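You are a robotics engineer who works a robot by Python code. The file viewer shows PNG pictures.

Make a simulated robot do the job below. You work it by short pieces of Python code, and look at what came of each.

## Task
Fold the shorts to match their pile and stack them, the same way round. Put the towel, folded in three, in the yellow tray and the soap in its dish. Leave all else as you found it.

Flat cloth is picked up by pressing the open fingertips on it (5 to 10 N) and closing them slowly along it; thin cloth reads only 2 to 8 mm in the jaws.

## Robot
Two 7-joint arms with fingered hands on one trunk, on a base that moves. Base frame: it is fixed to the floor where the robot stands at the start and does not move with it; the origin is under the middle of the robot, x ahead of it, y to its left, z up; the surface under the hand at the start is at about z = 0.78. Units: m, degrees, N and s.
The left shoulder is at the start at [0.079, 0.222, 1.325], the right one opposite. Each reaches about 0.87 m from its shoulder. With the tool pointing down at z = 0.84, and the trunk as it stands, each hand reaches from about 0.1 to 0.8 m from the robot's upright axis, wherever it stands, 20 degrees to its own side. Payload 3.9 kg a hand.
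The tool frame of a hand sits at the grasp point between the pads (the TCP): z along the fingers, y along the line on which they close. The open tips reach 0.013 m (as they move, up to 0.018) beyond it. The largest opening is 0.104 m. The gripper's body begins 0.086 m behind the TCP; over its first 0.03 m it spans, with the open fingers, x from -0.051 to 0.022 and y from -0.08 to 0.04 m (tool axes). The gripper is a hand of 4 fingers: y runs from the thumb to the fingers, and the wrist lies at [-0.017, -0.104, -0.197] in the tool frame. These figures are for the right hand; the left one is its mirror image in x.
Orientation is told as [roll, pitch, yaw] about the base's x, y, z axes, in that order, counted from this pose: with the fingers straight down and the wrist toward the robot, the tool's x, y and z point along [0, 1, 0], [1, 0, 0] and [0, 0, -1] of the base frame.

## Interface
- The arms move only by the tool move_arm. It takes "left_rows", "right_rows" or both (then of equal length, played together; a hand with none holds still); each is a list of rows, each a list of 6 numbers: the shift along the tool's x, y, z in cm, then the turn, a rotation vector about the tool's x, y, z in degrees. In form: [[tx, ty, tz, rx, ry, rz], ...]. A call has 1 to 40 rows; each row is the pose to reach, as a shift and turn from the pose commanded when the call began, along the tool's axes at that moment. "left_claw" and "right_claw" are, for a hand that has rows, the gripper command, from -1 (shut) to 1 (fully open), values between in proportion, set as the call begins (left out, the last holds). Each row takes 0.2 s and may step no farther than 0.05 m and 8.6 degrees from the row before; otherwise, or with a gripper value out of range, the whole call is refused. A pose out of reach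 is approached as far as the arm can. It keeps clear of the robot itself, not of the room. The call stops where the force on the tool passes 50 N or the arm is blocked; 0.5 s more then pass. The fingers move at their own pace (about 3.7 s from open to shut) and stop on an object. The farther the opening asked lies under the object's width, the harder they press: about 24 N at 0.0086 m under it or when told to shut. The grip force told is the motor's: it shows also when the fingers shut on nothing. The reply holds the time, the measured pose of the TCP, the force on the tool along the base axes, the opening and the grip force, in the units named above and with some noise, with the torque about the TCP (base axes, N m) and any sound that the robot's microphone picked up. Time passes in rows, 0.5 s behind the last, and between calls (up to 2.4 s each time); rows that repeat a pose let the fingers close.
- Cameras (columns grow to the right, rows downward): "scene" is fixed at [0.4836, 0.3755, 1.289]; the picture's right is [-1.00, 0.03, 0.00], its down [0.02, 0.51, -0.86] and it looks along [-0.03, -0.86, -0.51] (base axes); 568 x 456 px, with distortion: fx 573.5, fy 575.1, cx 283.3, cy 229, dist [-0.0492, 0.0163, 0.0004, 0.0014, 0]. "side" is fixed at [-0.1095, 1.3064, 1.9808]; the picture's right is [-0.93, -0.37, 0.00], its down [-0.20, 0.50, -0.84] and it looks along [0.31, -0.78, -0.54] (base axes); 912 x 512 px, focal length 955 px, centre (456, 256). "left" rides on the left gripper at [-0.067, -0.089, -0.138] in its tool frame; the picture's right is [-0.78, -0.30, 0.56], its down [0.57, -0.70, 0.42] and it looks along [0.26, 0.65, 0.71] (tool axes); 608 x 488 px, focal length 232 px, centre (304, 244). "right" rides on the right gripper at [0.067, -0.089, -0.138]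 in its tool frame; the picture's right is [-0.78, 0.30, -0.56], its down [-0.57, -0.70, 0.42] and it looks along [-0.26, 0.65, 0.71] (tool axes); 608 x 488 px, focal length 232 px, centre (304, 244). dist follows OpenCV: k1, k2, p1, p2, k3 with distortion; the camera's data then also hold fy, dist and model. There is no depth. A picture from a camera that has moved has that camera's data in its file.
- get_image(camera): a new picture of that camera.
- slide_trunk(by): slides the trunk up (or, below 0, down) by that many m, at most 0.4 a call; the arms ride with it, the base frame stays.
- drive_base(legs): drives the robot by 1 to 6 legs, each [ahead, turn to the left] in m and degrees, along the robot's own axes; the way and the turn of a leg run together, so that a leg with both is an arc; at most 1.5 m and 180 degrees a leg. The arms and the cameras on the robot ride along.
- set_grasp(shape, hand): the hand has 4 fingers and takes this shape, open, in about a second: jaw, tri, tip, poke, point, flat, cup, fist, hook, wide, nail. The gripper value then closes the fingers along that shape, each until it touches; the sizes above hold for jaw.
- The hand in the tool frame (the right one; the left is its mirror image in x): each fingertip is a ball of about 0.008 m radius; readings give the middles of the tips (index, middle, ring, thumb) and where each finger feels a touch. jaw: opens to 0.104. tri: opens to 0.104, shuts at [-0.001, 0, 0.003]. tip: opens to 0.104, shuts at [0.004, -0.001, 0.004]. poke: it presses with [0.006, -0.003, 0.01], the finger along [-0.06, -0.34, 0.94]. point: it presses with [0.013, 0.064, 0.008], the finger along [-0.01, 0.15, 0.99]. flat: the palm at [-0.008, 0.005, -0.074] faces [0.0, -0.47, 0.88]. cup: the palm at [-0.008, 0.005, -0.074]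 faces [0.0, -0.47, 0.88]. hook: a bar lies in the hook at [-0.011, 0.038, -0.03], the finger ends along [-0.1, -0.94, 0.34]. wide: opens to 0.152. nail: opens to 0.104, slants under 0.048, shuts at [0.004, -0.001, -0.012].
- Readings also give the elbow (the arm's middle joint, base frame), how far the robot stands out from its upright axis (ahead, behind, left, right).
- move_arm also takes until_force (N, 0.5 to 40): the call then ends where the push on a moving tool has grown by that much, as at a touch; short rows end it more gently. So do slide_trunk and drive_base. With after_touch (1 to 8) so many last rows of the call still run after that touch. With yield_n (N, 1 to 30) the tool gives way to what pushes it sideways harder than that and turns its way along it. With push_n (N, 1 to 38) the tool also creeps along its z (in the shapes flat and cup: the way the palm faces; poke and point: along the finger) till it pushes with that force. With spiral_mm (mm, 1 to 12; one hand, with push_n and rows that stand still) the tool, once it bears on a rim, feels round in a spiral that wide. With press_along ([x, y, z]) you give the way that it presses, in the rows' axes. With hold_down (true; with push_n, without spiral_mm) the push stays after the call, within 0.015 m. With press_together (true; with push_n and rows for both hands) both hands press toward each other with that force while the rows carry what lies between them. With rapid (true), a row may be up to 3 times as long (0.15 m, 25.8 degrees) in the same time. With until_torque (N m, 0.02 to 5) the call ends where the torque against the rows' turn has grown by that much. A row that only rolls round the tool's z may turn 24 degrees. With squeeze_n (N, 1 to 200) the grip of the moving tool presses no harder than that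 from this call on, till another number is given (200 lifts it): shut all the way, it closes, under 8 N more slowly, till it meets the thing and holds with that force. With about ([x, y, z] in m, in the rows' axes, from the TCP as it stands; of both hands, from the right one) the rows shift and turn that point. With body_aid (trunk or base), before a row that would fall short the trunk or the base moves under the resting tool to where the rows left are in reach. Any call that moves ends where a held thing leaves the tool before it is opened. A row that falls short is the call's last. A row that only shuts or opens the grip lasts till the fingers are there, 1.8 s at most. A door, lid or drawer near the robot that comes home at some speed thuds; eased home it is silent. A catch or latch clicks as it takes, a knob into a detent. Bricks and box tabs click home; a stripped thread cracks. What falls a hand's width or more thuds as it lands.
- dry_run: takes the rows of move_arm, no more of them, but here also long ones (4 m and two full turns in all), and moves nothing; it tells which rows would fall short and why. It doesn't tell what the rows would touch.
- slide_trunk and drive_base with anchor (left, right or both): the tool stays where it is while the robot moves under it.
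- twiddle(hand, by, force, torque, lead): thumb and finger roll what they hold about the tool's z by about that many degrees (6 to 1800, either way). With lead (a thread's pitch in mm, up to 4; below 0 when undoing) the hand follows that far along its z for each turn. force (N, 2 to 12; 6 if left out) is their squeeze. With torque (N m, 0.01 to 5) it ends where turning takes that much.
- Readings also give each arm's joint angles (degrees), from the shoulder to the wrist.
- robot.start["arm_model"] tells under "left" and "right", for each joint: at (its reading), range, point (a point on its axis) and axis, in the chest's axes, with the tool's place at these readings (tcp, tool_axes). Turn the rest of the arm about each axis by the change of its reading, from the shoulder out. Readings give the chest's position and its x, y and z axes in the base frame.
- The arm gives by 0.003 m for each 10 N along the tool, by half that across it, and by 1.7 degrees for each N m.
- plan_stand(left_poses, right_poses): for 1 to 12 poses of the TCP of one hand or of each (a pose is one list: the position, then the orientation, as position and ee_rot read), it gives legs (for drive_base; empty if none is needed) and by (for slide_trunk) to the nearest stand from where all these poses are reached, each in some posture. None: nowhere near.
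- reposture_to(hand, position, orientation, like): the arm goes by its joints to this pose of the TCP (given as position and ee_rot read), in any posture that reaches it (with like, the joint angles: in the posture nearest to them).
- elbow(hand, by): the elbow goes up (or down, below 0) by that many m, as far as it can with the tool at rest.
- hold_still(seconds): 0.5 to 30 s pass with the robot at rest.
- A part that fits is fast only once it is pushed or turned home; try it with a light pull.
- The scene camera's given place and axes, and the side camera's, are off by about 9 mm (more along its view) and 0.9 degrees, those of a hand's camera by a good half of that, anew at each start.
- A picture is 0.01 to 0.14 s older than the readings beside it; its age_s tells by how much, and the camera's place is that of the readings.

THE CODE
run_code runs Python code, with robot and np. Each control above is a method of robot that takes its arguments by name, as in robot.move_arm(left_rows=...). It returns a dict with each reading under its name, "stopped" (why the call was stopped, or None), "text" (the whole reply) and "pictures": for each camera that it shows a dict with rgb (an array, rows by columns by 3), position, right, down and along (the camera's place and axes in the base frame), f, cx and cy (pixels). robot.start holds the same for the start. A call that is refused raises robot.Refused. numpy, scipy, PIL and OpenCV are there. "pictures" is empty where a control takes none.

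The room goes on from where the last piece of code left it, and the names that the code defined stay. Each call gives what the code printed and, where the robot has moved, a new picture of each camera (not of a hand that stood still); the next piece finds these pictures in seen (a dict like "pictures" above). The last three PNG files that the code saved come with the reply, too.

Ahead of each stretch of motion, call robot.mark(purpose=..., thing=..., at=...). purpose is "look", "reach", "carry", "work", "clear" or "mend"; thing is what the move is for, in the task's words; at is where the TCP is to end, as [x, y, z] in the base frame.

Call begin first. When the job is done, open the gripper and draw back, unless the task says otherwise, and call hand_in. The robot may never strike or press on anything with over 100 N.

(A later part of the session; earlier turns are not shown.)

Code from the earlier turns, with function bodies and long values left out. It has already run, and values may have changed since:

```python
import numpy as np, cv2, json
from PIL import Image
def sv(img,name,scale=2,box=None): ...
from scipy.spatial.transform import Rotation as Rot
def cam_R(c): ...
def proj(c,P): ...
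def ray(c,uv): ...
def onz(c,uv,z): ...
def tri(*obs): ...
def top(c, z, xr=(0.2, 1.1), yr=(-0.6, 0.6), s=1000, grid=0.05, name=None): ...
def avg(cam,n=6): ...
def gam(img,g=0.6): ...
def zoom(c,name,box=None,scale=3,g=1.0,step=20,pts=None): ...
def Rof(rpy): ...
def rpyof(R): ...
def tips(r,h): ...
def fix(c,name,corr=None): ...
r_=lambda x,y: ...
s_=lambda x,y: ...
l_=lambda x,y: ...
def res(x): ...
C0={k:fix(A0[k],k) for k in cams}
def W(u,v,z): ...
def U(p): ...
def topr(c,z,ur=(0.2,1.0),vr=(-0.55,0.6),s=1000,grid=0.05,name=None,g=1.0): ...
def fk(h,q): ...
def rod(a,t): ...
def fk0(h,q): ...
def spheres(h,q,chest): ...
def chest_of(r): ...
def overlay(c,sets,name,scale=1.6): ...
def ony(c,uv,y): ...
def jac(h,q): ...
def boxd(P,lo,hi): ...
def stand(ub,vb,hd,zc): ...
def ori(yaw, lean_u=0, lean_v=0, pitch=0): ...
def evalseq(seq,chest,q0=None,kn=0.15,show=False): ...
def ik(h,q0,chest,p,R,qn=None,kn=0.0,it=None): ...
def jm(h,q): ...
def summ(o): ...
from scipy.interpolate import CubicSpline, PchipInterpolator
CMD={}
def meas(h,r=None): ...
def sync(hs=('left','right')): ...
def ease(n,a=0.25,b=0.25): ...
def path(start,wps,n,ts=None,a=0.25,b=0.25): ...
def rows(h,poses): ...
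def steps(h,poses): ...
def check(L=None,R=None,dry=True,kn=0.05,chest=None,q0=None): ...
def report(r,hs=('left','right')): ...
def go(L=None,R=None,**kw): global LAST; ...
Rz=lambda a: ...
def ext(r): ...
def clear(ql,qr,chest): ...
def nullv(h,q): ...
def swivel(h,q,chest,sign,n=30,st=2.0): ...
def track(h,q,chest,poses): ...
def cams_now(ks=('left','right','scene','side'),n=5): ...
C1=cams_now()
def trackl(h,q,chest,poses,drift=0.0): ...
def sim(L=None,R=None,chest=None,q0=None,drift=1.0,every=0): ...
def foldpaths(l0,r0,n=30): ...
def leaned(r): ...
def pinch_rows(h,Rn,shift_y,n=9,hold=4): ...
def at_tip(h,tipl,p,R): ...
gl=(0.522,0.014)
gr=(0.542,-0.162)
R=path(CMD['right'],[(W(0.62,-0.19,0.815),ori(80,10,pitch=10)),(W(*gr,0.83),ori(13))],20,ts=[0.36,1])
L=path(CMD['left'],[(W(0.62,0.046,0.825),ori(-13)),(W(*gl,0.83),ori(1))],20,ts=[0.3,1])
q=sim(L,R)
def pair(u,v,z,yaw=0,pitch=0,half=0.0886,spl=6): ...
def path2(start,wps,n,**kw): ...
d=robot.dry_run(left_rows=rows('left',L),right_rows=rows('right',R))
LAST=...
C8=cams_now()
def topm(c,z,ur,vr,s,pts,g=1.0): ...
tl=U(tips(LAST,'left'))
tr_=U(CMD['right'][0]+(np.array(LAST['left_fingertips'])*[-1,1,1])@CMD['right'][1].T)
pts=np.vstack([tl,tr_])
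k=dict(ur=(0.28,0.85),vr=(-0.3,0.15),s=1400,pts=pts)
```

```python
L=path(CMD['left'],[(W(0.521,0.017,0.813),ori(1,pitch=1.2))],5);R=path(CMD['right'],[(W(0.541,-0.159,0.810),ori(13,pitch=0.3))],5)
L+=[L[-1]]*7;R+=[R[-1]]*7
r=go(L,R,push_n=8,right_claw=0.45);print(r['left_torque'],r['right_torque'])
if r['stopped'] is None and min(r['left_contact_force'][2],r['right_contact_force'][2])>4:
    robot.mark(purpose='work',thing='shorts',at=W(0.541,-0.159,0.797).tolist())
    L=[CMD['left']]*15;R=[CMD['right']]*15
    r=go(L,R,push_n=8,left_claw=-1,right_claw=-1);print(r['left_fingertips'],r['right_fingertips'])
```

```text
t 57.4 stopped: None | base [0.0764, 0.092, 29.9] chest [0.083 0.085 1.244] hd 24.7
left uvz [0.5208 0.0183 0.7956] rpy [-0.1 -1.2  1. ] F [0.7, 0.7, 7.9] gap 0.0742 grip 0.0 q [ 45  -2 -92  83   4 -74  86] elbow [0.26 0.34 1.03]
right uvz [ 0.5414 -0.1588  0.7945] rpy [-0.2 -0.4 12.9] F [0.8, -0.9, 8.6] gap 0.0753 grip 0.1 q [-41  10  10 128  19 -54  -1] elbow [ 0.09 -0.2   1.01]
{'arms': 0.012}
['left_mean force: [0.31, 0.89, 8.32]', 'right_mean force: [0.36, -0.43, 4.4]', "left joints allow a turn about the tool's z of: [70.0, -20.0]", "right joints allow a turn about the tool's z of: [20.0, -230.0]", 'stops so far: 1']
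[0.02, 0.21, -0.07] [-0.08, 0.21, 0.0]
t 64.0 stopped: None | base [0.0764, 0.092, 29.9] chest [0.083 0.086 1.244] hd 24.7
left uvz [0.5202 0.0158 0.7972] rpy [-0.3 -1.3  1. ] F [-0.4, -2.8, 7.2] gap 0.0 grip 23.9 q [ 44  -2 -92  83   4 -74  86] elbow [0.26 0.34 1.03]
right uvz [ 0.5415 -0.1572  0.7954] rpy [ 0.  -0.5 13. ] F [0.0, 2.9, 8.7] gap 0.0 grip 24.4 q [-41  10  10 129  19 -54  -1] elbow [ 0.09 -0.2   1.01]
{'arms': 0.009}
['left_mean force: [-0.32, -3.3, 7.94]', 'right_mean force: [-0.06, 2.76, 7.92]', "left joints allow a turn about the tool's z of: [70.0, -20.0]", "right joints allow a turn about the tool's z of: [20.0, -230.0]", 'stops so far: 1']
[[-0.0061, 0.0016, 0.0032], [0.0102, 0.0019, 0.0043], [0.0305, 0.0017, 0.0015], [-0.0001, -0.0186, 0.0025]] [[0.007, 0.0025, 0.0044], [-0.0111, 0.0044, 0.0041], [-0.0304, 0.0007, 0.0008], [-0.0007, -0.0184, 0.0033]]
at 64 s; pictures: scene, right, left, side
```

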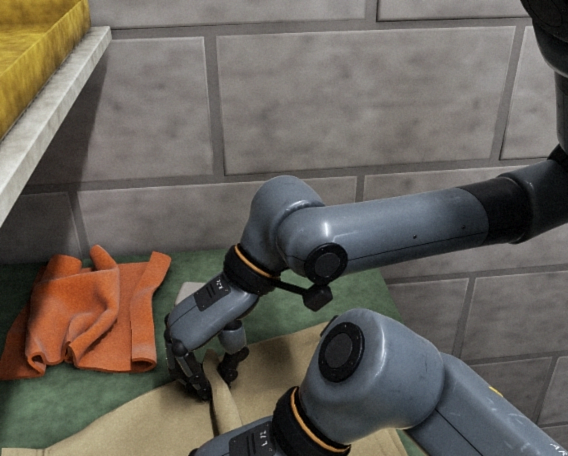

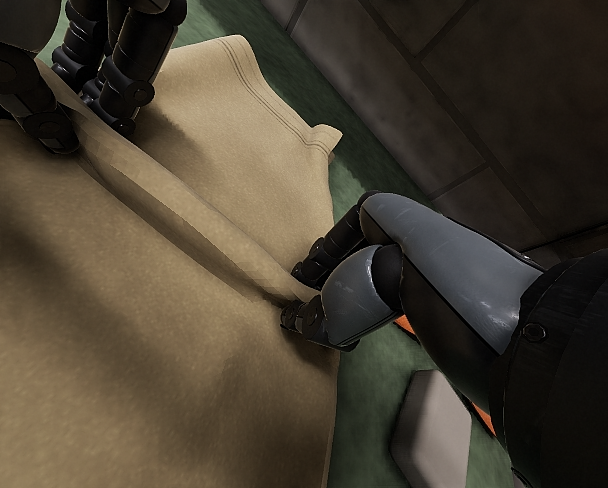

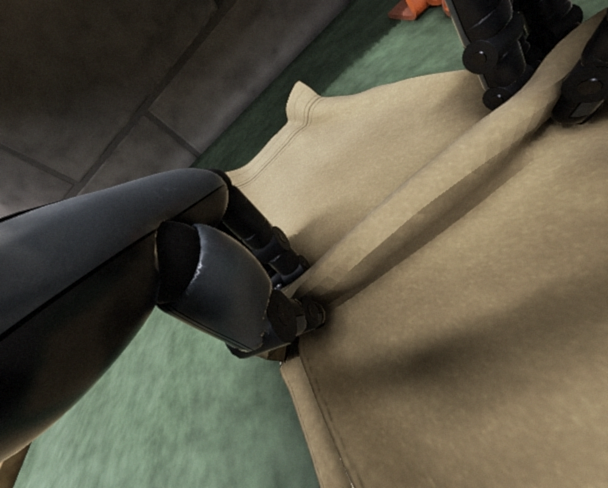

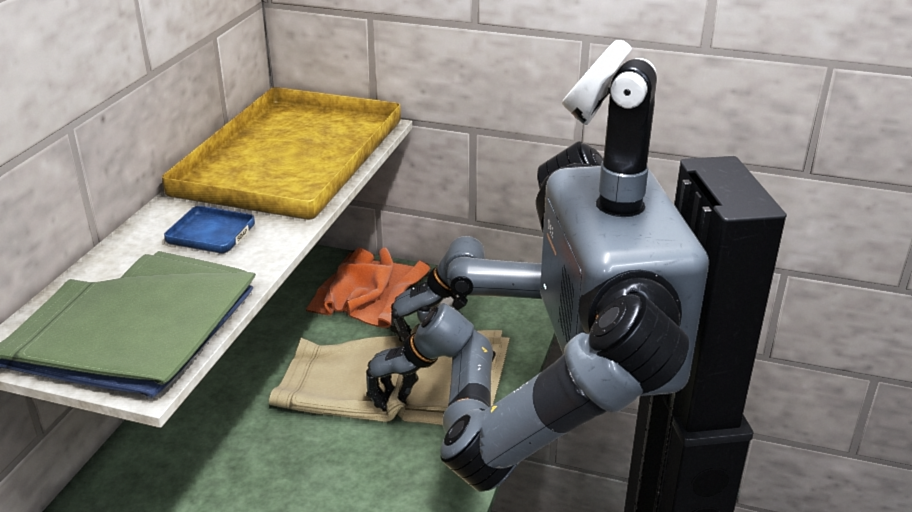

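```python
robot.mark(purpose='carry',thing='shorts',at=W(0.70,0.26,1.195).tolist())
LAST=robot.slide_trunk(by=0.235);sync();report(LAST);print(leaned(LAST),LAST['trunk travel left (down, up)'])
```

```text
t 67.2 stopped: None | base [0.0764, 0.092, 29.9] chest [0.085 0.085 1.478] hd 24.7
left uvz [0.5203 0.0167 1.0268] rpy [-0.3 -1.1  1.1] F [0.7, -3.1, -1.0] gap 0.0 grip 24.1 q [ 44  -2 -92  83   4 -73  86] elbow [0.26 0.34 1.27]
right uvz [ 0.5409 -0.1576  1.0247] rpy [ 0.2 -0.2 12.9] F [-0.3, 3.4, -1.1] gap 0.0 grip 23.8 q [-41  10  10 128  19 -53  -1] elbow [ 0.09 -0.2   1.25]
{'arms': 0.01, 'Lshelf': 0.058, 'Rshelf': 0.039}
['stops so far: 1']
[] [-0.931, 0.009]
at 67 s; pictures: scene, right, left, side
```

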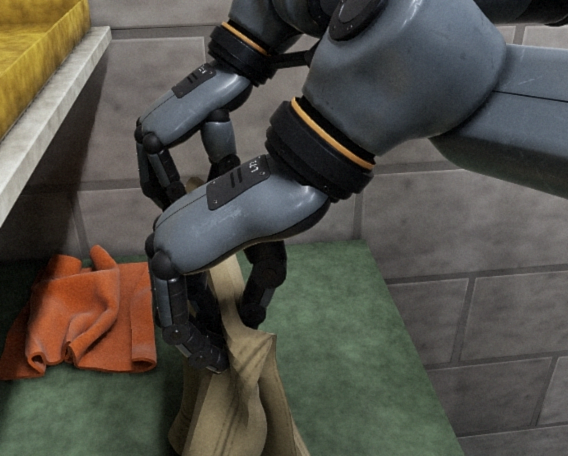

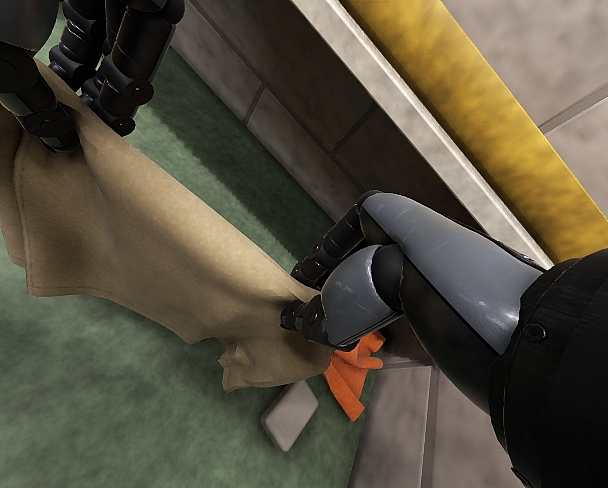

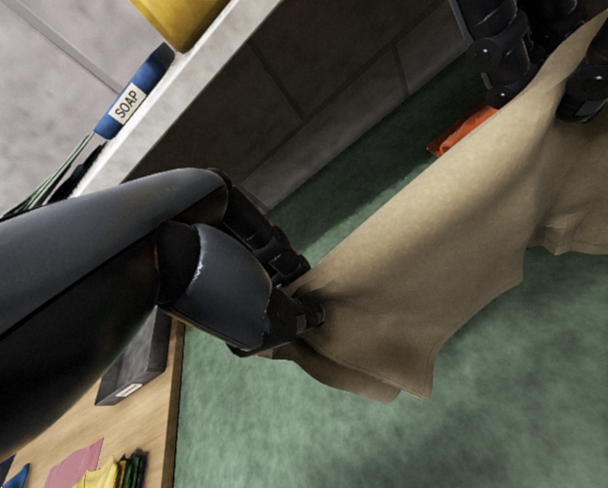

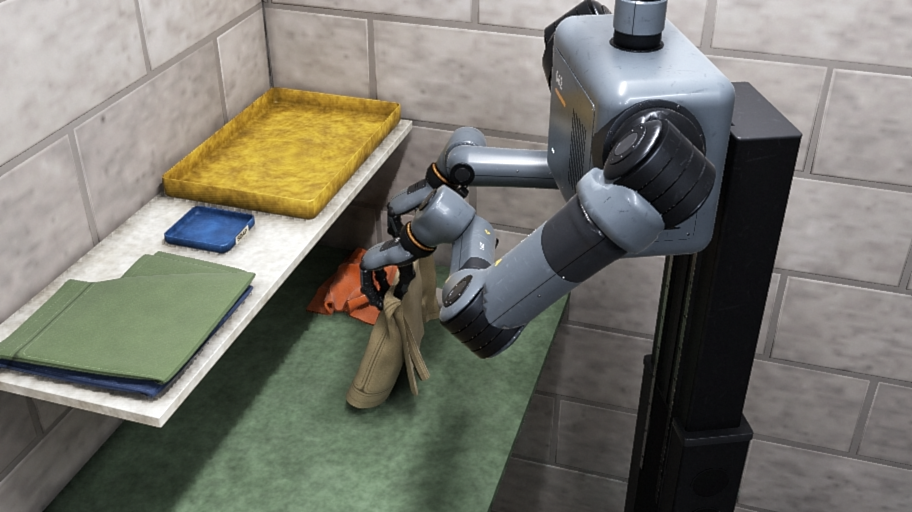

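```python
C9=cams_now()
pts=[]
for z in(1.16,1.17,1.18):
    a=onz(C0['side'],(162.5,379),z);b=onz(C0['side'],(254.5,273),z);w=onz(C0['side'],(69.5,278.5),z);c=onz(C0['side'],(12,357.5),z)
    print(z,'front-left',U(a).round(3),'front-right',U(b).round(3),'waist right',U(w).round(3),'band seam left',U(c).round(3))
    pts+=[a+(b-a)*t for t in np.linspace(0,1,12)]
a=onz(C0['side'],(158,417.5),1.139);b=onz(C0['side'],(411.3,120.4),1.139);print('shelf',U(a).round(3),U(b).round(3));pts+=[a+(b-a)*t for t in np.linspace(0,1,40)]
zoom(C1['left'],'a.png',box=(0,0,240,230),scale=4,pts=pts)
zoom(C9['left'],'b.png',box=(0,20,220,240),scale=4,pts=pts)
zoom(C9['side'],'c.png',box=(320,240,470,420),scale=5)
```

```text
1.16 front-left [0.667 0.475 1.16 ] front-right [0.669 0.205 1.16 ] waist right [0.934 0.305 1.16 ] band seam left [0.888 0.496 1.16 ]
1.17 front-left [0.658 0.485 1.17 ] front-right [0.661 0.218 1.17 ] waist right [0.923 0.317 1.17 ] band seam left [0.877 0.506 1.17 ]
1.18 front-left [0.65  0.495 1.18 ] front-right [0.653 0.231 1.18 ] waist right [0.912 0.329 1.18 ] band seam left [0.867 0.516 1.18 ]
shelf [0.647 0.524 1.139] [ 0.642 -0.461  1.139]
at 69 s; pictures: a.png, b.png, c.png
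```

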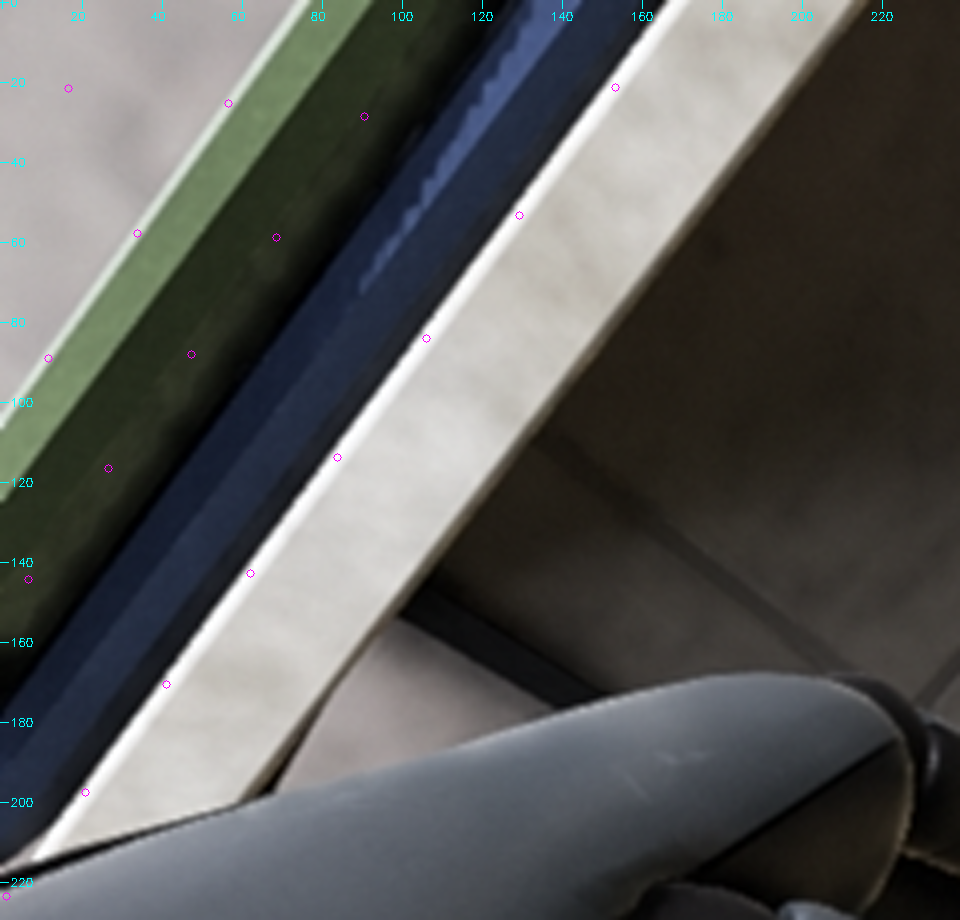

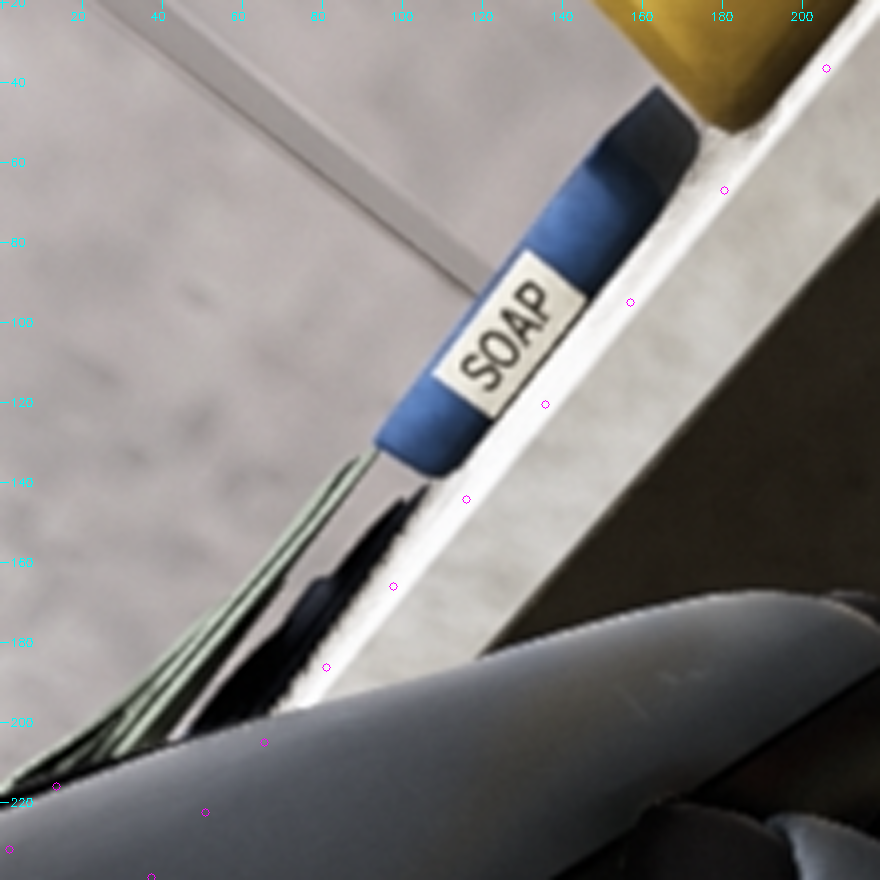

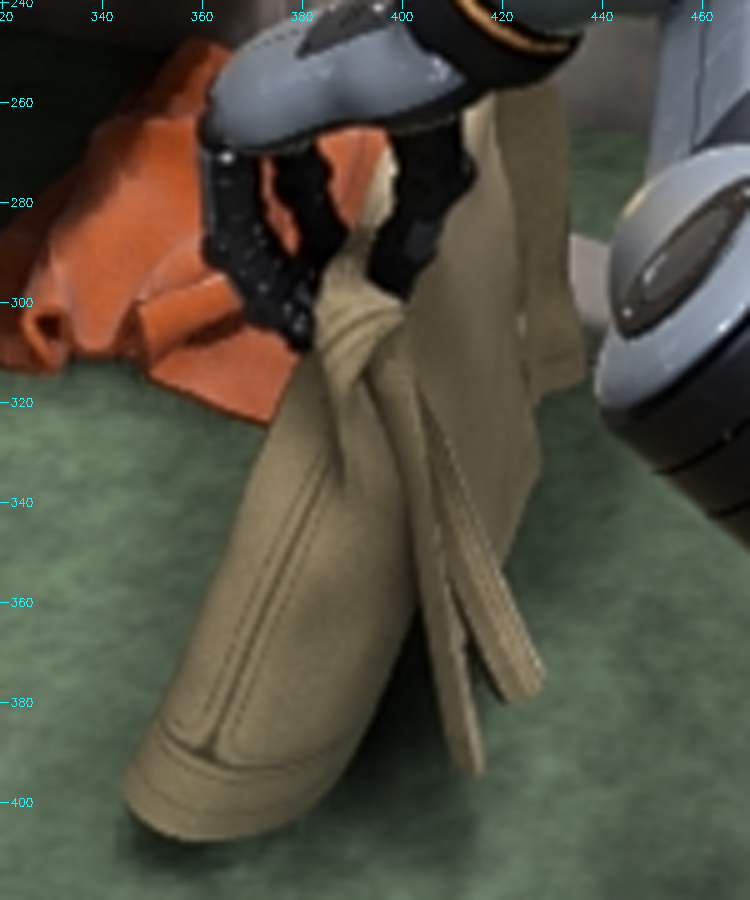

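```python
def pair(u,v,z,yaw=0,pitch=0,half=0.087,spl=6):
    c=np.array([u,v,z]);d=Rz(yaw)@np.array([0,half,0])
    return (W(*(c+d)),ori(yaw-spl,pitch=pitch)),(W(*(c-d)),ori(yaw+spl,pitch=pitch))
cur=lambda:(CMD['left'],CMD['right'])
L,R=path2(cur(),[pair(0.535,0.12,1.15,5,3),pair(0.565,0.31,1.36,2,10),pair(0.66,0.343,1.455,1,24),pair(0.89,0.343,1.44,1,48)],36,ts=[0.25,0.55,0.72,1],a=0.15,b=0.2)
print(steps('left',L),steps('right',R),np.round([np.linalg.norm(a[0]-b[0]) for a,b in zip(L,R)],4)[::4]);q=sim(L,R,every=4)
print([tuple(U((a[0]+b[0])/2).round(2)) for a,b in zip(L,R)][14:28:2])
d=robot.dry_run(left_rows=rows('left',L),right_rows=rows('right',R));print(d['text'])
```

```text
(np.float64(0.0332), np.float64(3.1)) (np.float64(0.033), np.float64(3.1)) [0.1755 0.1747 0.174  0.1742 0.1742 0.1739 0.174  0.1739 0.174 ]
0 [ 44  -1 -92  84   4 -73  86] [-41  10   9 128  18 -53  -1] e 0.000 0.000 {'arms': 0.01, 'Rshelf': 0.039}
4 [ 46  14 -88 101   6 -76  81] [-39   5  -1 136   3 -61   8] e 0.000 0.000 {'arms': 0.009, 'Lshelf': 0.048, 'Rshelf': 0.028, 'Rbody': 0.045}
8 [ 48  32 -80 118  13 -75  74] [-30   1 -17 141 -17 -74  17] e 0.000 0.000 {'arms': 0.009, 'Rshelf': 0.044, 'Rbody': 0.034}
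12 [ 51  50 -69 129  27 -71  66] [-11  -6 -28 138 -32 -92  22] e 0.000 0.000 {'arms': 0.01, 'Rbody': 0.035}
16 [ 56  66 -56 131  47 -63  55] [  13  -14  -30  127  -40 -107   25] e 0.000 0.000 {'arms': 0.011, 'Rbody': 0.013}
20 [ 62  71 -49 126  60 -59  45] [  34  -17  -24  117  -42 -112   26] e 0.000 0.000 {'arms': 0.013, 'Rbody': 0.017}
24 [ 67  62 -50 110  55 -50  41] [  44  -11  -17  107  -38 -100   28] e 0.000 0.000 {'arms': 0.018, 'Rbody': 0.047}
28 [ 69  48 -54  91  42 -36  42] [ 44  -2 -14  98 -34 -81  35] e 0.000 0.000 {'arms': 0.021}
32 [ 73  30 -55  61  33 -18  40] [ 47   7 -13  82 -35 -61  45] e 0.000 0.000 {'arms': 0.022}
err 0.000 0.000 margin 12 3 {'arms': (0.009, 7), 'Lshelf': (0.048, 5), 'Lwall': (0.054, 35), 'Rshelf': (0.028, 4), 'Rwall': (0.05, 35), 'Rbody': (0.008, 18)} [ 77  23 -57  47  34 -10  38] [ 48  10 -13  76 -36 -55  50]
[(np.float64(0.55), np.float64(0.24), np.float64(1.26)), (np.float64(0.56), np.float64(0.28), np.float64(1.31)), (np.float64(0.56), np.float64(0.31), np.float64(1.36)), (np.float64(0.58), np.float64(0.33), np.float64(1.4)), (np.float64(0.62), np.float64(0.34), np.float64(1.44)), (np.float64(0.67), np.float64(0.34), np.float64(1.45)), (np.float64(0.71), np.float64(0.35), np.float64(1.45))]
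right hand would fall short: row 19, 20, 21 (row 19: the arm would meet the robot's body; short by 0.009 m and 0.0 degrees; another posture of the arm reaches the last pose; with body_aid the robot looks for a place from which the rows are in reach)
left fingertips at the last pose, as now bent (base frame): [[0.849, 0.501, 1.442], [0.85, 0.519, 1.443], [0.847, 0.537, 1.445], [0.836, 0.508, 1.429]]
right fingertips at the last pose, as now bent (base frame): [[0.868, 0.342, 1.44], [0.873, 0.325, 1.441], [0.873, 0.305, 1.441], [0.855, 0.331, 1.425]]
at 69 s; pictures: scene, side
```

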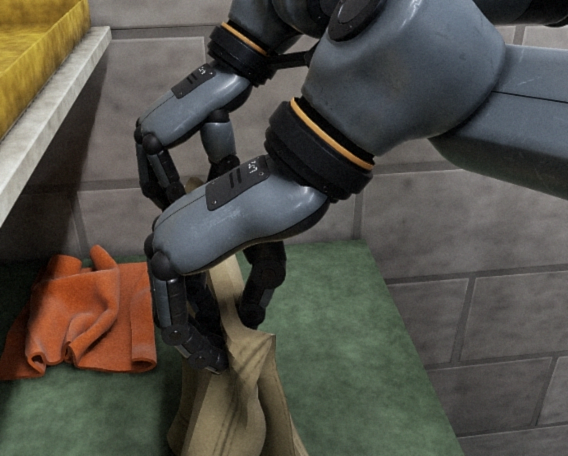

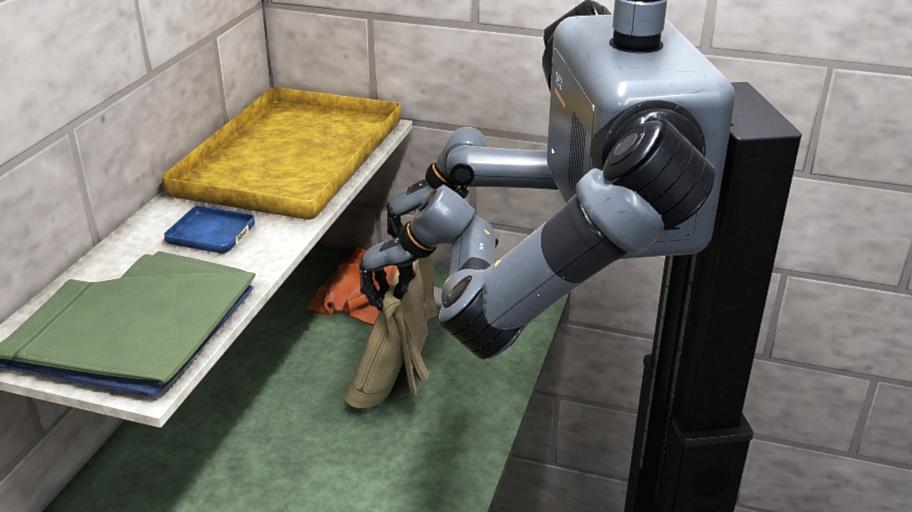

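```python
import itertools
ch=chest_of(LAST);best=[]
for v2,yw,p2,v3 in itertools.product((0.2,0.26),(10,22),(8,20),(0.28,0.32)):
    L,R=path2(cur(),[pair(0.535,0.08,1.16,(yw+7)/2,3),pair(0.565,v2,1.36,yw,p2),pair(0.665,v3,1.455,yw*0.7,p2/2+22),pair(0.89,0.343,1.44,1,48)],32,ts=[0.25,0.52,0.71,1],a=0.15,b=0.2)
    a=trackl('left',LAST['left_joint angles'],ch,L,1.0);b=trackl('right',LAST['right_joint angles'],ch,R,1.0)
    cs=[clear(x[0],y[0],ch) for x,y in zip(a,b)]
    print(v2,yw,p2,v3,'err %.3f'%max(x[1] for x in a+b),'m %d %d'%(min(jm('left',x[0]) for x in a),min(jm('right',x[0]) for x in b)),'Rbody %.3f Rshelf %.3f arms %.3f'%tuple(min(c[k] for c in cs) for k in('Rbody','Rshelf','arms')))
```

```text
0.2 10 8 0.28 err 0.036 m 11 1 Rbody 0.019 Rshelf 0.025 arms 0.002
0.2 10 8 0.32 err 0.038 m 12 1 Rbody 0.019 Rshelf 0.025 arms 0.001
0.2 10 20 0.28 err 0.047 m 6 1 Rbody 0.026 Rshelf 0.025 arms -0.003
0.2 10 20 0.32 err 0.050 m 6 1 Rbody 0.025 Rshelf 0.025 arms -0.004
0.2 22 8 0.28 err 0.036 m 10 1 Rbody 0.059 Rshelf 0.019 arms 0.005
0.2 22 8 0.32 err 0.038 m 10 1 Rbody 0.059 Rshelf 0.019 arms 0.005
0.2 22 20 0.28 err 0.053 m 6 1 Rbody 0.051 Rshelf 0.018 arms 0.002
0.2 22 20 0.32 err 0.056 m 6 1 Rbody 0.050 Rshelf 0.018 arms 0.002
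0.26 10 8 0.28 err 0.025 m 11 1 Rbody 0.024 Rshelf 0.025 arms 0.007
0.26 10 8 0.32 err 0.026 m 11 1 Rbody 0.024 Rshelf 0.025 arms 0.007
0.26 10 20 0.28 err 0.027 m 6 1 Rbody 0.039 Rshelf 0.025 arms 0.008
0.26 10 20 0.32 err 0.028 m 6 1 Rbody 0.037 Rshelf 0.025 arms 0.007
0.26 22 8 0.28 err 0.024 m 9 1 Rbody 0.061 Rshelf 0.019 arms 0.005
0.26 22 8 0.32 err 0.025 m 9 1 Rbody 0.061 Rshelf 0.019 arms 0.006
0.26 22 20 0.28 err 0.026 m 4 1 Rbody 0.061 Rshelf 0.019 arms 0.006
0.26 22 20 0.32 err 0.030 m 4 1 Rbody 0.060 Rshelf 0.019 arms 0.007
at 69 s; pictures: none, as the robot has not moved
```

```python
for v2,yw,p2,u2 in [(0.33,15,10,0.565),(0.35,20,12,0.565),(0.34,15,16,0.57)]:
    L,R=path2(cur(),[pair(0.53,0.15,1.13,(yw+7)/2,3),pair(u2,v2,1.35,yw,p2),pair(0.665,0.35,1.445,yw*0.7,p2/2+22),pair(0.89,0.343,1.435,1,48)],36,ts=[0.25,0.54,0.72,1],a=0.15,b=0.2)
    print(v2,yw,p2,steps('left',L),np.ptp([np.linalg.norm(a[0]-b[0]) for a,b in zip(L,R)]).round(4));sim(L,R)
    print(robot.dry_run(left_rows=rows('left',L),right_rows=rows('right',R))['text'].split('\n')[0])
```

```text
0.33 15 10 (np.float64(0.0351), np.float64(3.7)) 0.0039
err 0.000 0.000 margin 9 7 {'arms': (0.008, 13), 'Lshelf': (0.057, 3), 'Lwall': (0.054, 35), 'Rshelf': (0.026, 6), 'Rwall': (0.05, 35), 'Rbody': (0.017, 17)} [ 78  24 -62  46  28  -7  48] [ 48  10 -14  76 -36 -54  51]
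every row is in reach
0.35 20 12 (np.float64(0.038), np.float64(3.6)) 0.0076
err 0.000 0.000 margin 8 7 {'arms': (0.006, 14), 'Lshelf': (0.058, 2), 'Lwall': (0.054, 35), 'Rshelf': (0.022, 7), 'Rwall': (0.05, 35), 'Rbody': (0.024, 17)} [ 78  24 -63  46  27  -7  51] [ 48  11 -15  76 -35 -55  52]
every row is in reach
0.34 15 16 (np.float64(0.0367), np.float64(2.9)) 0.0041
err 0.000 0.000 margin 8 7 {'arms': (0.008, 12), 'Lshelf': (0.057, 3), 'Lwall': (0.054, 35), 'Rshelf': (0.026, 6), 'Rwall': (0.05, 35), 'Rbody': (0.018, 17)} [ 78  24 -63  46  27  -7  51] [ 48  10 -13  76 -36 -54  51]
every row is in reach
at 69 s; pictures: scene, side
```

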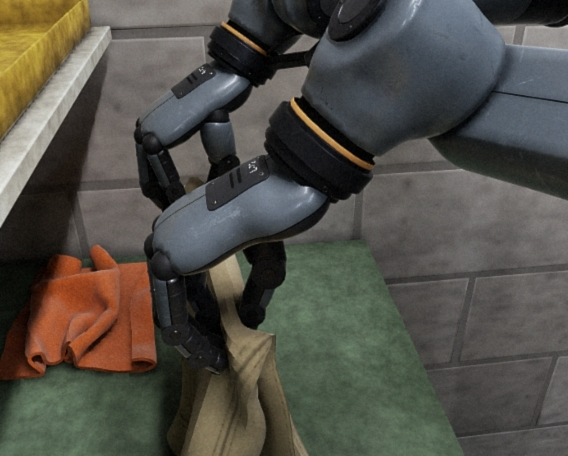

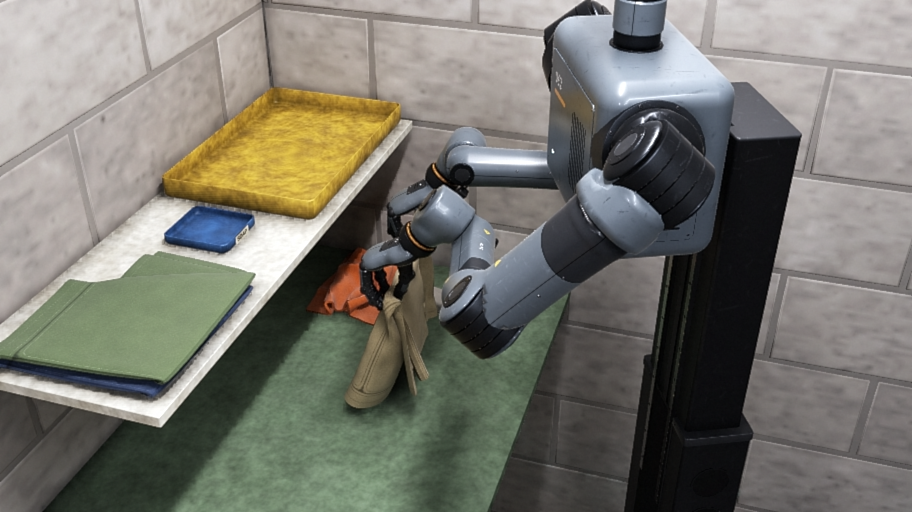

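```python
def pairpath(p0,wps,n,ts,a=0.2,b=0.2,**kw):
    P=np.array([p0]+list(wps),float);s=ease(n,a,b);X=PchipInterpolator(np.r_[0,ts],P)(s) if len(P)>2 else P[0]+s[:,None]*(P[1]-P[0])
    s0=pair(*p0,**kw);out=[[],[]]
    for j,h in enumerate(('left','right')):
        dp=CMD[h][0]-s0[j][0];dr=Rot.from_matrix(CMD[h][1]@s0[j][1].T).as_rotvec()
        for i,x in enumerate(X):
            w=max(0,1-(i+1)/6);p,Rm=pair(*x,**kw)[j];out[j].append((p+w*dp,Rot.from_rotvec(dr*w).as_matrix()@Rm))
    return out
PP=(0.89,0.343,1.44,1,48)
L,R=pairpath((0.5306,-0.0705,1.0257,6.8,0.6),[(0.53,0.15,1.13,11,3),(0.56,0.335,1.35,16,12),(0.60,0.35,1.435,15,20),(0.72,0.348,1.455,9,32),PP],38,[0.24,0.52,0.64,0.78,1],a=0.15,b=0.2)
print(steps('left',L),steps('right',R));sim(L,R)
d=robot.dry_run(left_rows=rows('left',L),right_rows=rows('right',R));print(d['text'].split('\n')[0])
if 'every row is in reach' in d['text']:
    r=go(L,R);print(leaned(r))
```

```text
(np.float64(0.0345), np.float64(3.1)) (np.float64(0.035), np.float64(3.1))
err 0.000 0.000 margin 7 7 {'arms': (0.008, 5), 'Lshelf': (0.053, 4), 'Lwall': (0.054, 37), 'Rshelf': (0.023, 6), 'Rwall': (0.05, 37), 'Rbody': (0.017, 18)} [ 78  24 -62  46  30  -8  47] [ 48  10 -13  76 -36 -55  50]
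every row is in reach
t 77.8 stopped: None | base [0.0764, 0.092, 29.9] chest [0.086 0.085 1.478] hd 24.7
left uvz [0.8885 0.4296 1.4438] rpy [  0.2 -48.   -5.1] F [0.6, 0.0, -1.3] gap 0.0 grip 24.4 q [ 77  23 -57  48  34 -11  39] elbow [0.33 0.46 1.45]
right uvz [0.8916 0.2551 1.4406] rpy [ -0.5 -48.1   7.5] F [0.3, 1.7, -1.0] gap 0.0 grip 24.0 q [ 50  23 -27  79 -26 -60  61] elbow [ 0.5  -0.04  1.33]
{'arms': 0.024, 'Lwall': 0.054, 'Rwall': 0.05}
["left joints allow a turn about the tool's z of: [0.0, -30.0]", "right joints allow a turn about the tool's z of: [50.0, -150.0]", 'stops so far: 1']
[]
at 78 s; pictures: scene, right, left, side
```

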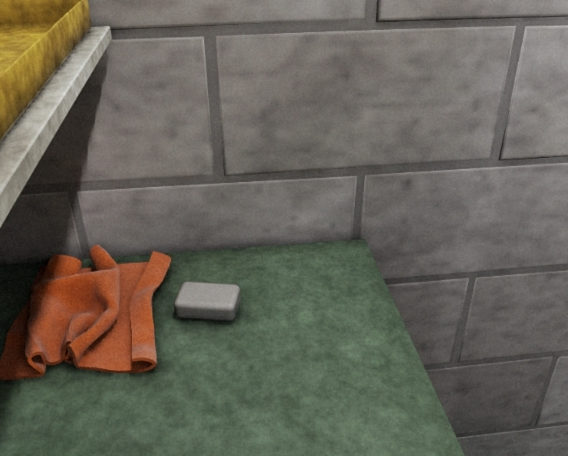

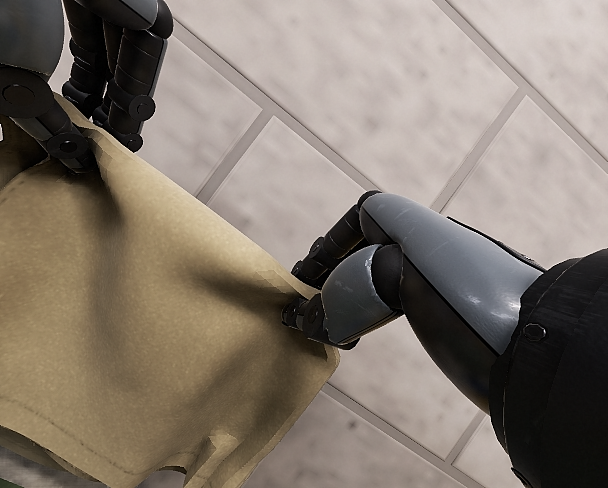

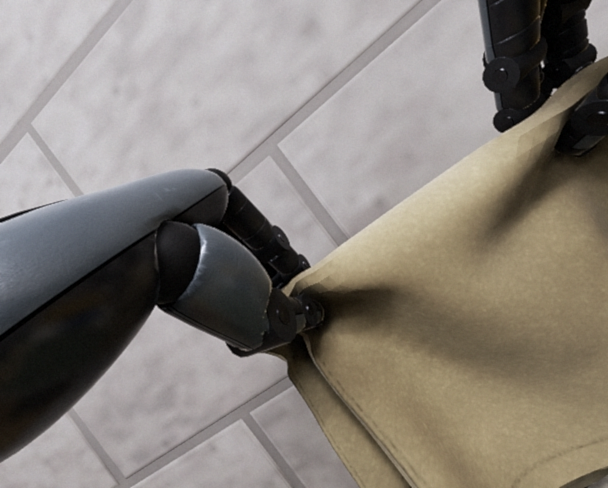

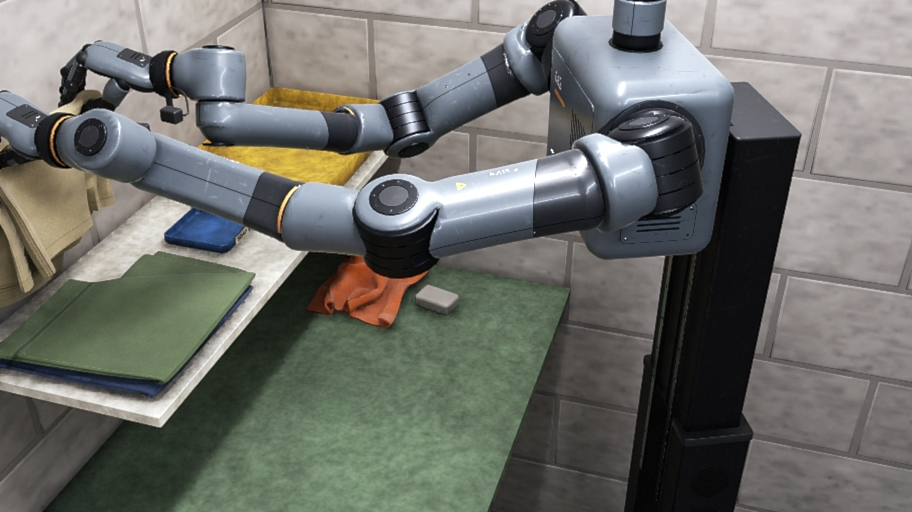

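```python
C10=cams_now(('left','right','side'))
zoom(C10['side'],'a.png',box=(0,70,180,350),scale=4.5)
zoom(C10['left'],'b.png',box=(250,250,608,488),scale=3.2)
zoom(C10['right'],'c.png',box=(0,250,358,488),scale=3.2)
```

```text
at 79 s; pictures: a.png, b.png, c.png
```

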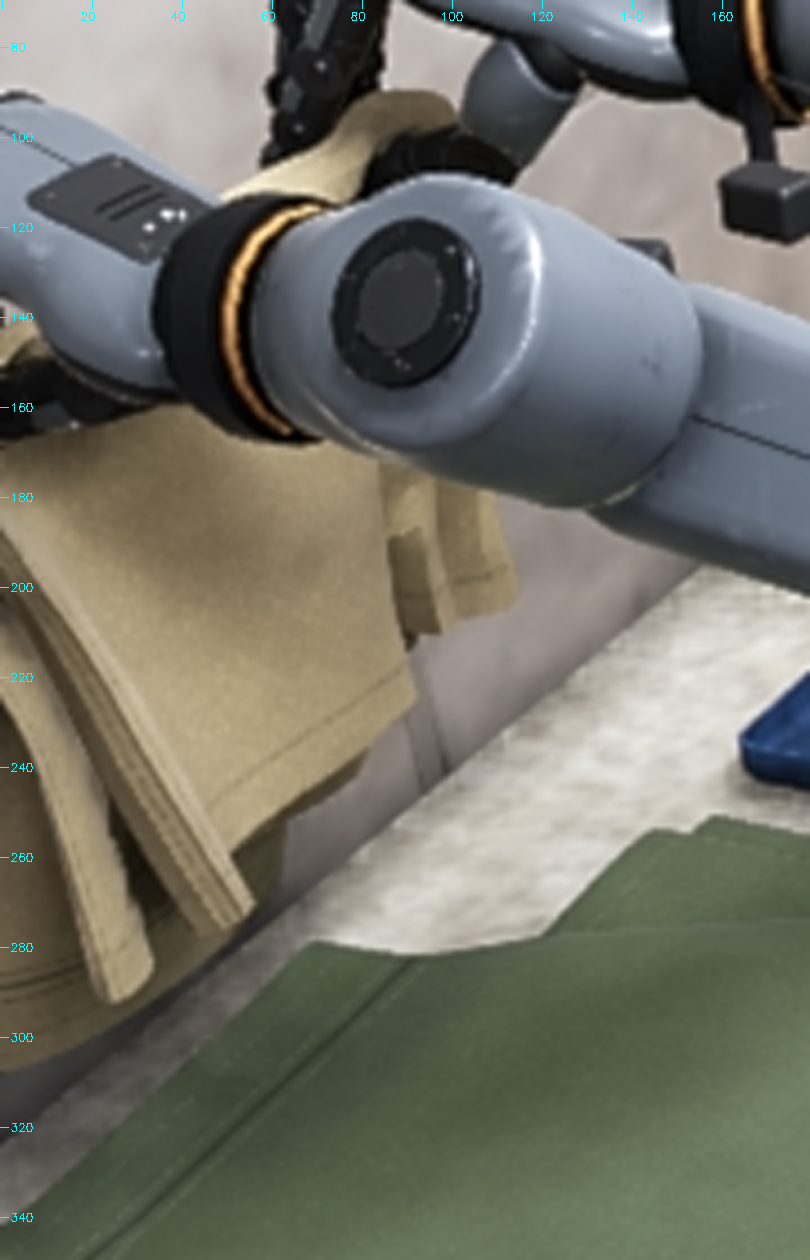

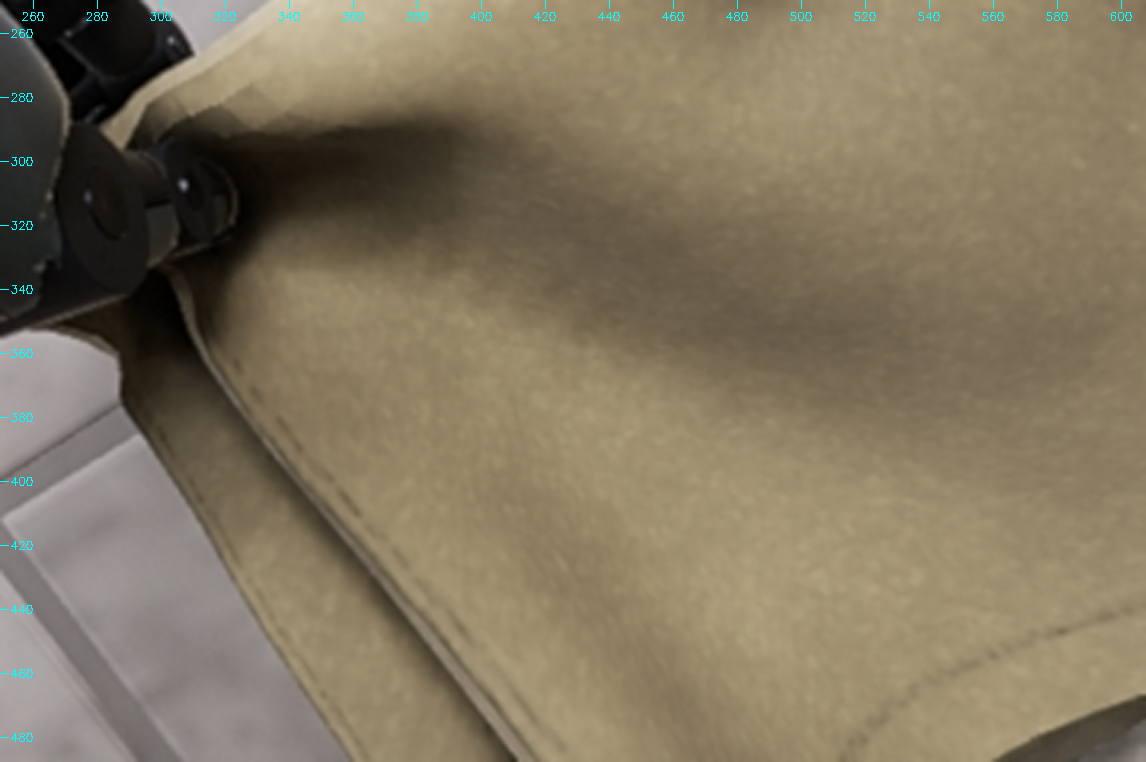

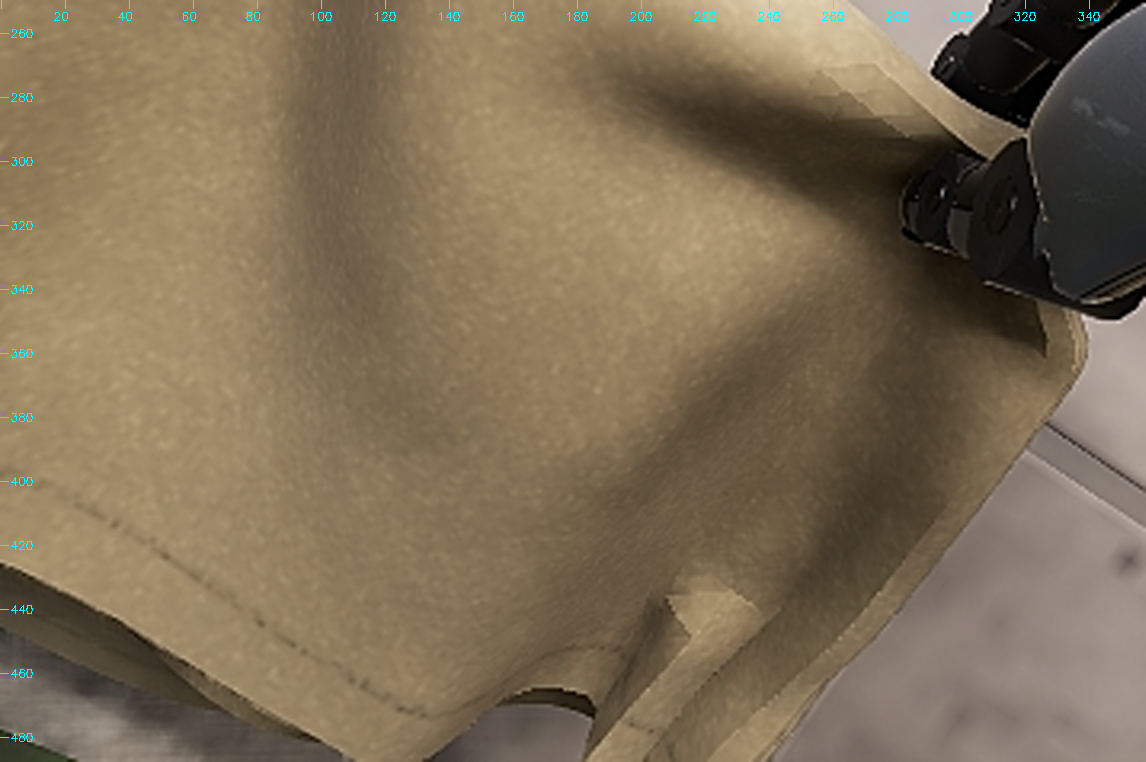

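```python
def onv(c,uv,v):
    o,d=ray(c,uv);o=U(o);d=U(d);return (o+d*(v-o[1])/d[1]).round(3)
for n,uv,vs in[('rear leg inner',(55,272),(0.43,0.45)),('front leg inner',(26,292),(0.45,0.47)),('waist',(0,307),(0.43,0.47)),('rear leg outer',(113,203),(0.19,0.22)),('mid',(91,225),(0.29,0.32))]:
    print(n,[onv(C10['side'],uv,v) for v in vs])
print(U(tri((C10['side'],(87,188)),(C10['right'],(209,436)))[0]),tri((C10['side'],(87,188)),(C10['right'],(209,436)))[1])
L,R=pairpath(PP,[(0.915,0.343,1.405,1,50),(0.895,0.343,1.375,1,50),(0.85,0.343,1.352,1,50),(0.77,0.343,1.285,1,50),(0.70,0.343,1.20,1,50)],32,[0.14,0.26,0.4,0.68,1])
sim(L,R,every=4)
```

```text
rear leg inner [array([0.841, 0.43 , 1.269]), array([0.822, 0.45 , 1.285])]
front leg inner [array([0.879, 0.45 , 1.241]), array([0.859, 0.47 , 1.258])]
waist [array([0.954, 0.43 , 1.186]), array([0.911, 0.47 , 1.222])]
rear leg outer [array([0.918, 0.19 , 1.236]), array([0.894, 0.22 , 1.256])]
mid [array([0.884, 0.29 , 1.257]), array([0.858, 0.32 , 1.278])]
[0.92008436 0.23895576 1.2875    ] [0.0002, 0.0002]
0 [ 77  23 -57  47  33 -10  39] [ 51  23 -28  78 -26 -60  62] e 0.000 0.000 {'arms': 0.023, 'Rwall': 0.049}
4 [ 82  15 -65  30  42   1  37] [ 51  24 -30  72 -29 -54  69] e 0.000 0.000 {'arms': 0.023, 'Lwall': 0.033, 'Rwall': 0.029}
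8 [ 71  15 -49  38  28  -3  33] [ 47  24 -32  74 -33 -54  73] e 0.000 0.000 {'arms': 0.023, 'Lwall': 0.047, 'Rwall': 0.044}
12 [ 57  19 -39  59  15 -11  34] [ 40  25 -35  83 -36 -60  75] e 0.000 0.000 {'arms': 0.023}
16 [ 46  22 -36  72   8 -13  35] [ 35  26 -39  90 -40 -64  78] e 0.000 0.000 {'arms': 0.023}
20 [ 36  23 -34  80   4 -12  35] [ 30  26 -43  93 -45 -67  82] e 0.000 0.000 {'arms': 0.023}
24 [ 28  23 -33  84   0 -10  34] [ 26  26 -48  95 -50 -69  87] e 0.000 0.000 {'arms': 0.023}
28 [ 21  22 -31  86  -3  -7  33] [ 23  26 -52  94 -54 -71  92] e 0.000 0.000 {'arms': 0.023}
err 0.000 0.000 margin 11 42 {'arms': (0.023, 5), 'Lshelf': (0.045, 31), 'Lwall': (0.031, 5), 'Rshelf': (0.045, 31), 'Rwall': (0.027, 5)} [ 20  22 -31  86  -4  -6  33] [ 23  26 -53  93 -55 -72  94]
at 79 s; pictures: none, as the robot has not moved
```

```python
P2=(0.835,0.343,1.328,1,54)
L,R=pairpath(PP,[(0.918,0.343,1.39,1,57),(0.912,0.343,1.349,1,57),(0.88,0.343,1.338,1,56),P2],18,[0.33,0.58,0.77,1],a=0.2,b=0.2)
print(steps('left',L));sim(L,R)
d=robot.dry_run(left_rows=rows('left',L),right_rows=rows('right',R));print(d['text'].split('\n')[0])
if 'every row is in reach' in d['text']:
    r=go(L,R);print(leaned(r))
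    zoom(avg('side'),'a.png',box=(0,170,220,400),scale=4.5)
```

```text
(np.float64(0.0137), np.float64(2.2))
err 0.002 0.000 margin 2 46 {'arms': (0.022, 7), 'Lwall': (0.036, 5), 'Rwall': (0.031, 5)} [ 46   9 -20  67  29 -14  -3] [ 36  26 -38  84 -45 -59  83]
every row is in reach
t 84.0 stopped: stopped in row 18 (left hand): the arm was blocked; the commanded pose is now the measured one | base [0.0764, 0.092, 29.9] chest [0.086 0.085 1.487] hd 24.7
left uvz [0.8965 0.4251 1.3425] rpy [  0.2 -56.5  -6.3] F [-1.4, -3.8, -1.0] gap 0.0 grip 24.1 q [ 79  -2 -95   1  70  24  35] elbow [0.35 0.34 1.42]
right uvz [0.8362 0.2585 1.3293] rpy [ -0.2 -54.    7.1] F [2.3, 5.5, -0.3] gap 0.0 grip 23.9 q [ 34  22 -34  82 -49 -56  81] elbow [ 0.45 -0.07  1.28]
{'arms': 0.029, 'Lwall': 0.054}
["left joints allow a turn about the tool's z of: [10.0, 0.0]", "right joints allow a turn about the tool's z of: [50.0, -300.0]", 'stops so far: 2']
[]
at 84 s; pictures: scene, right, left, side, a.png
```

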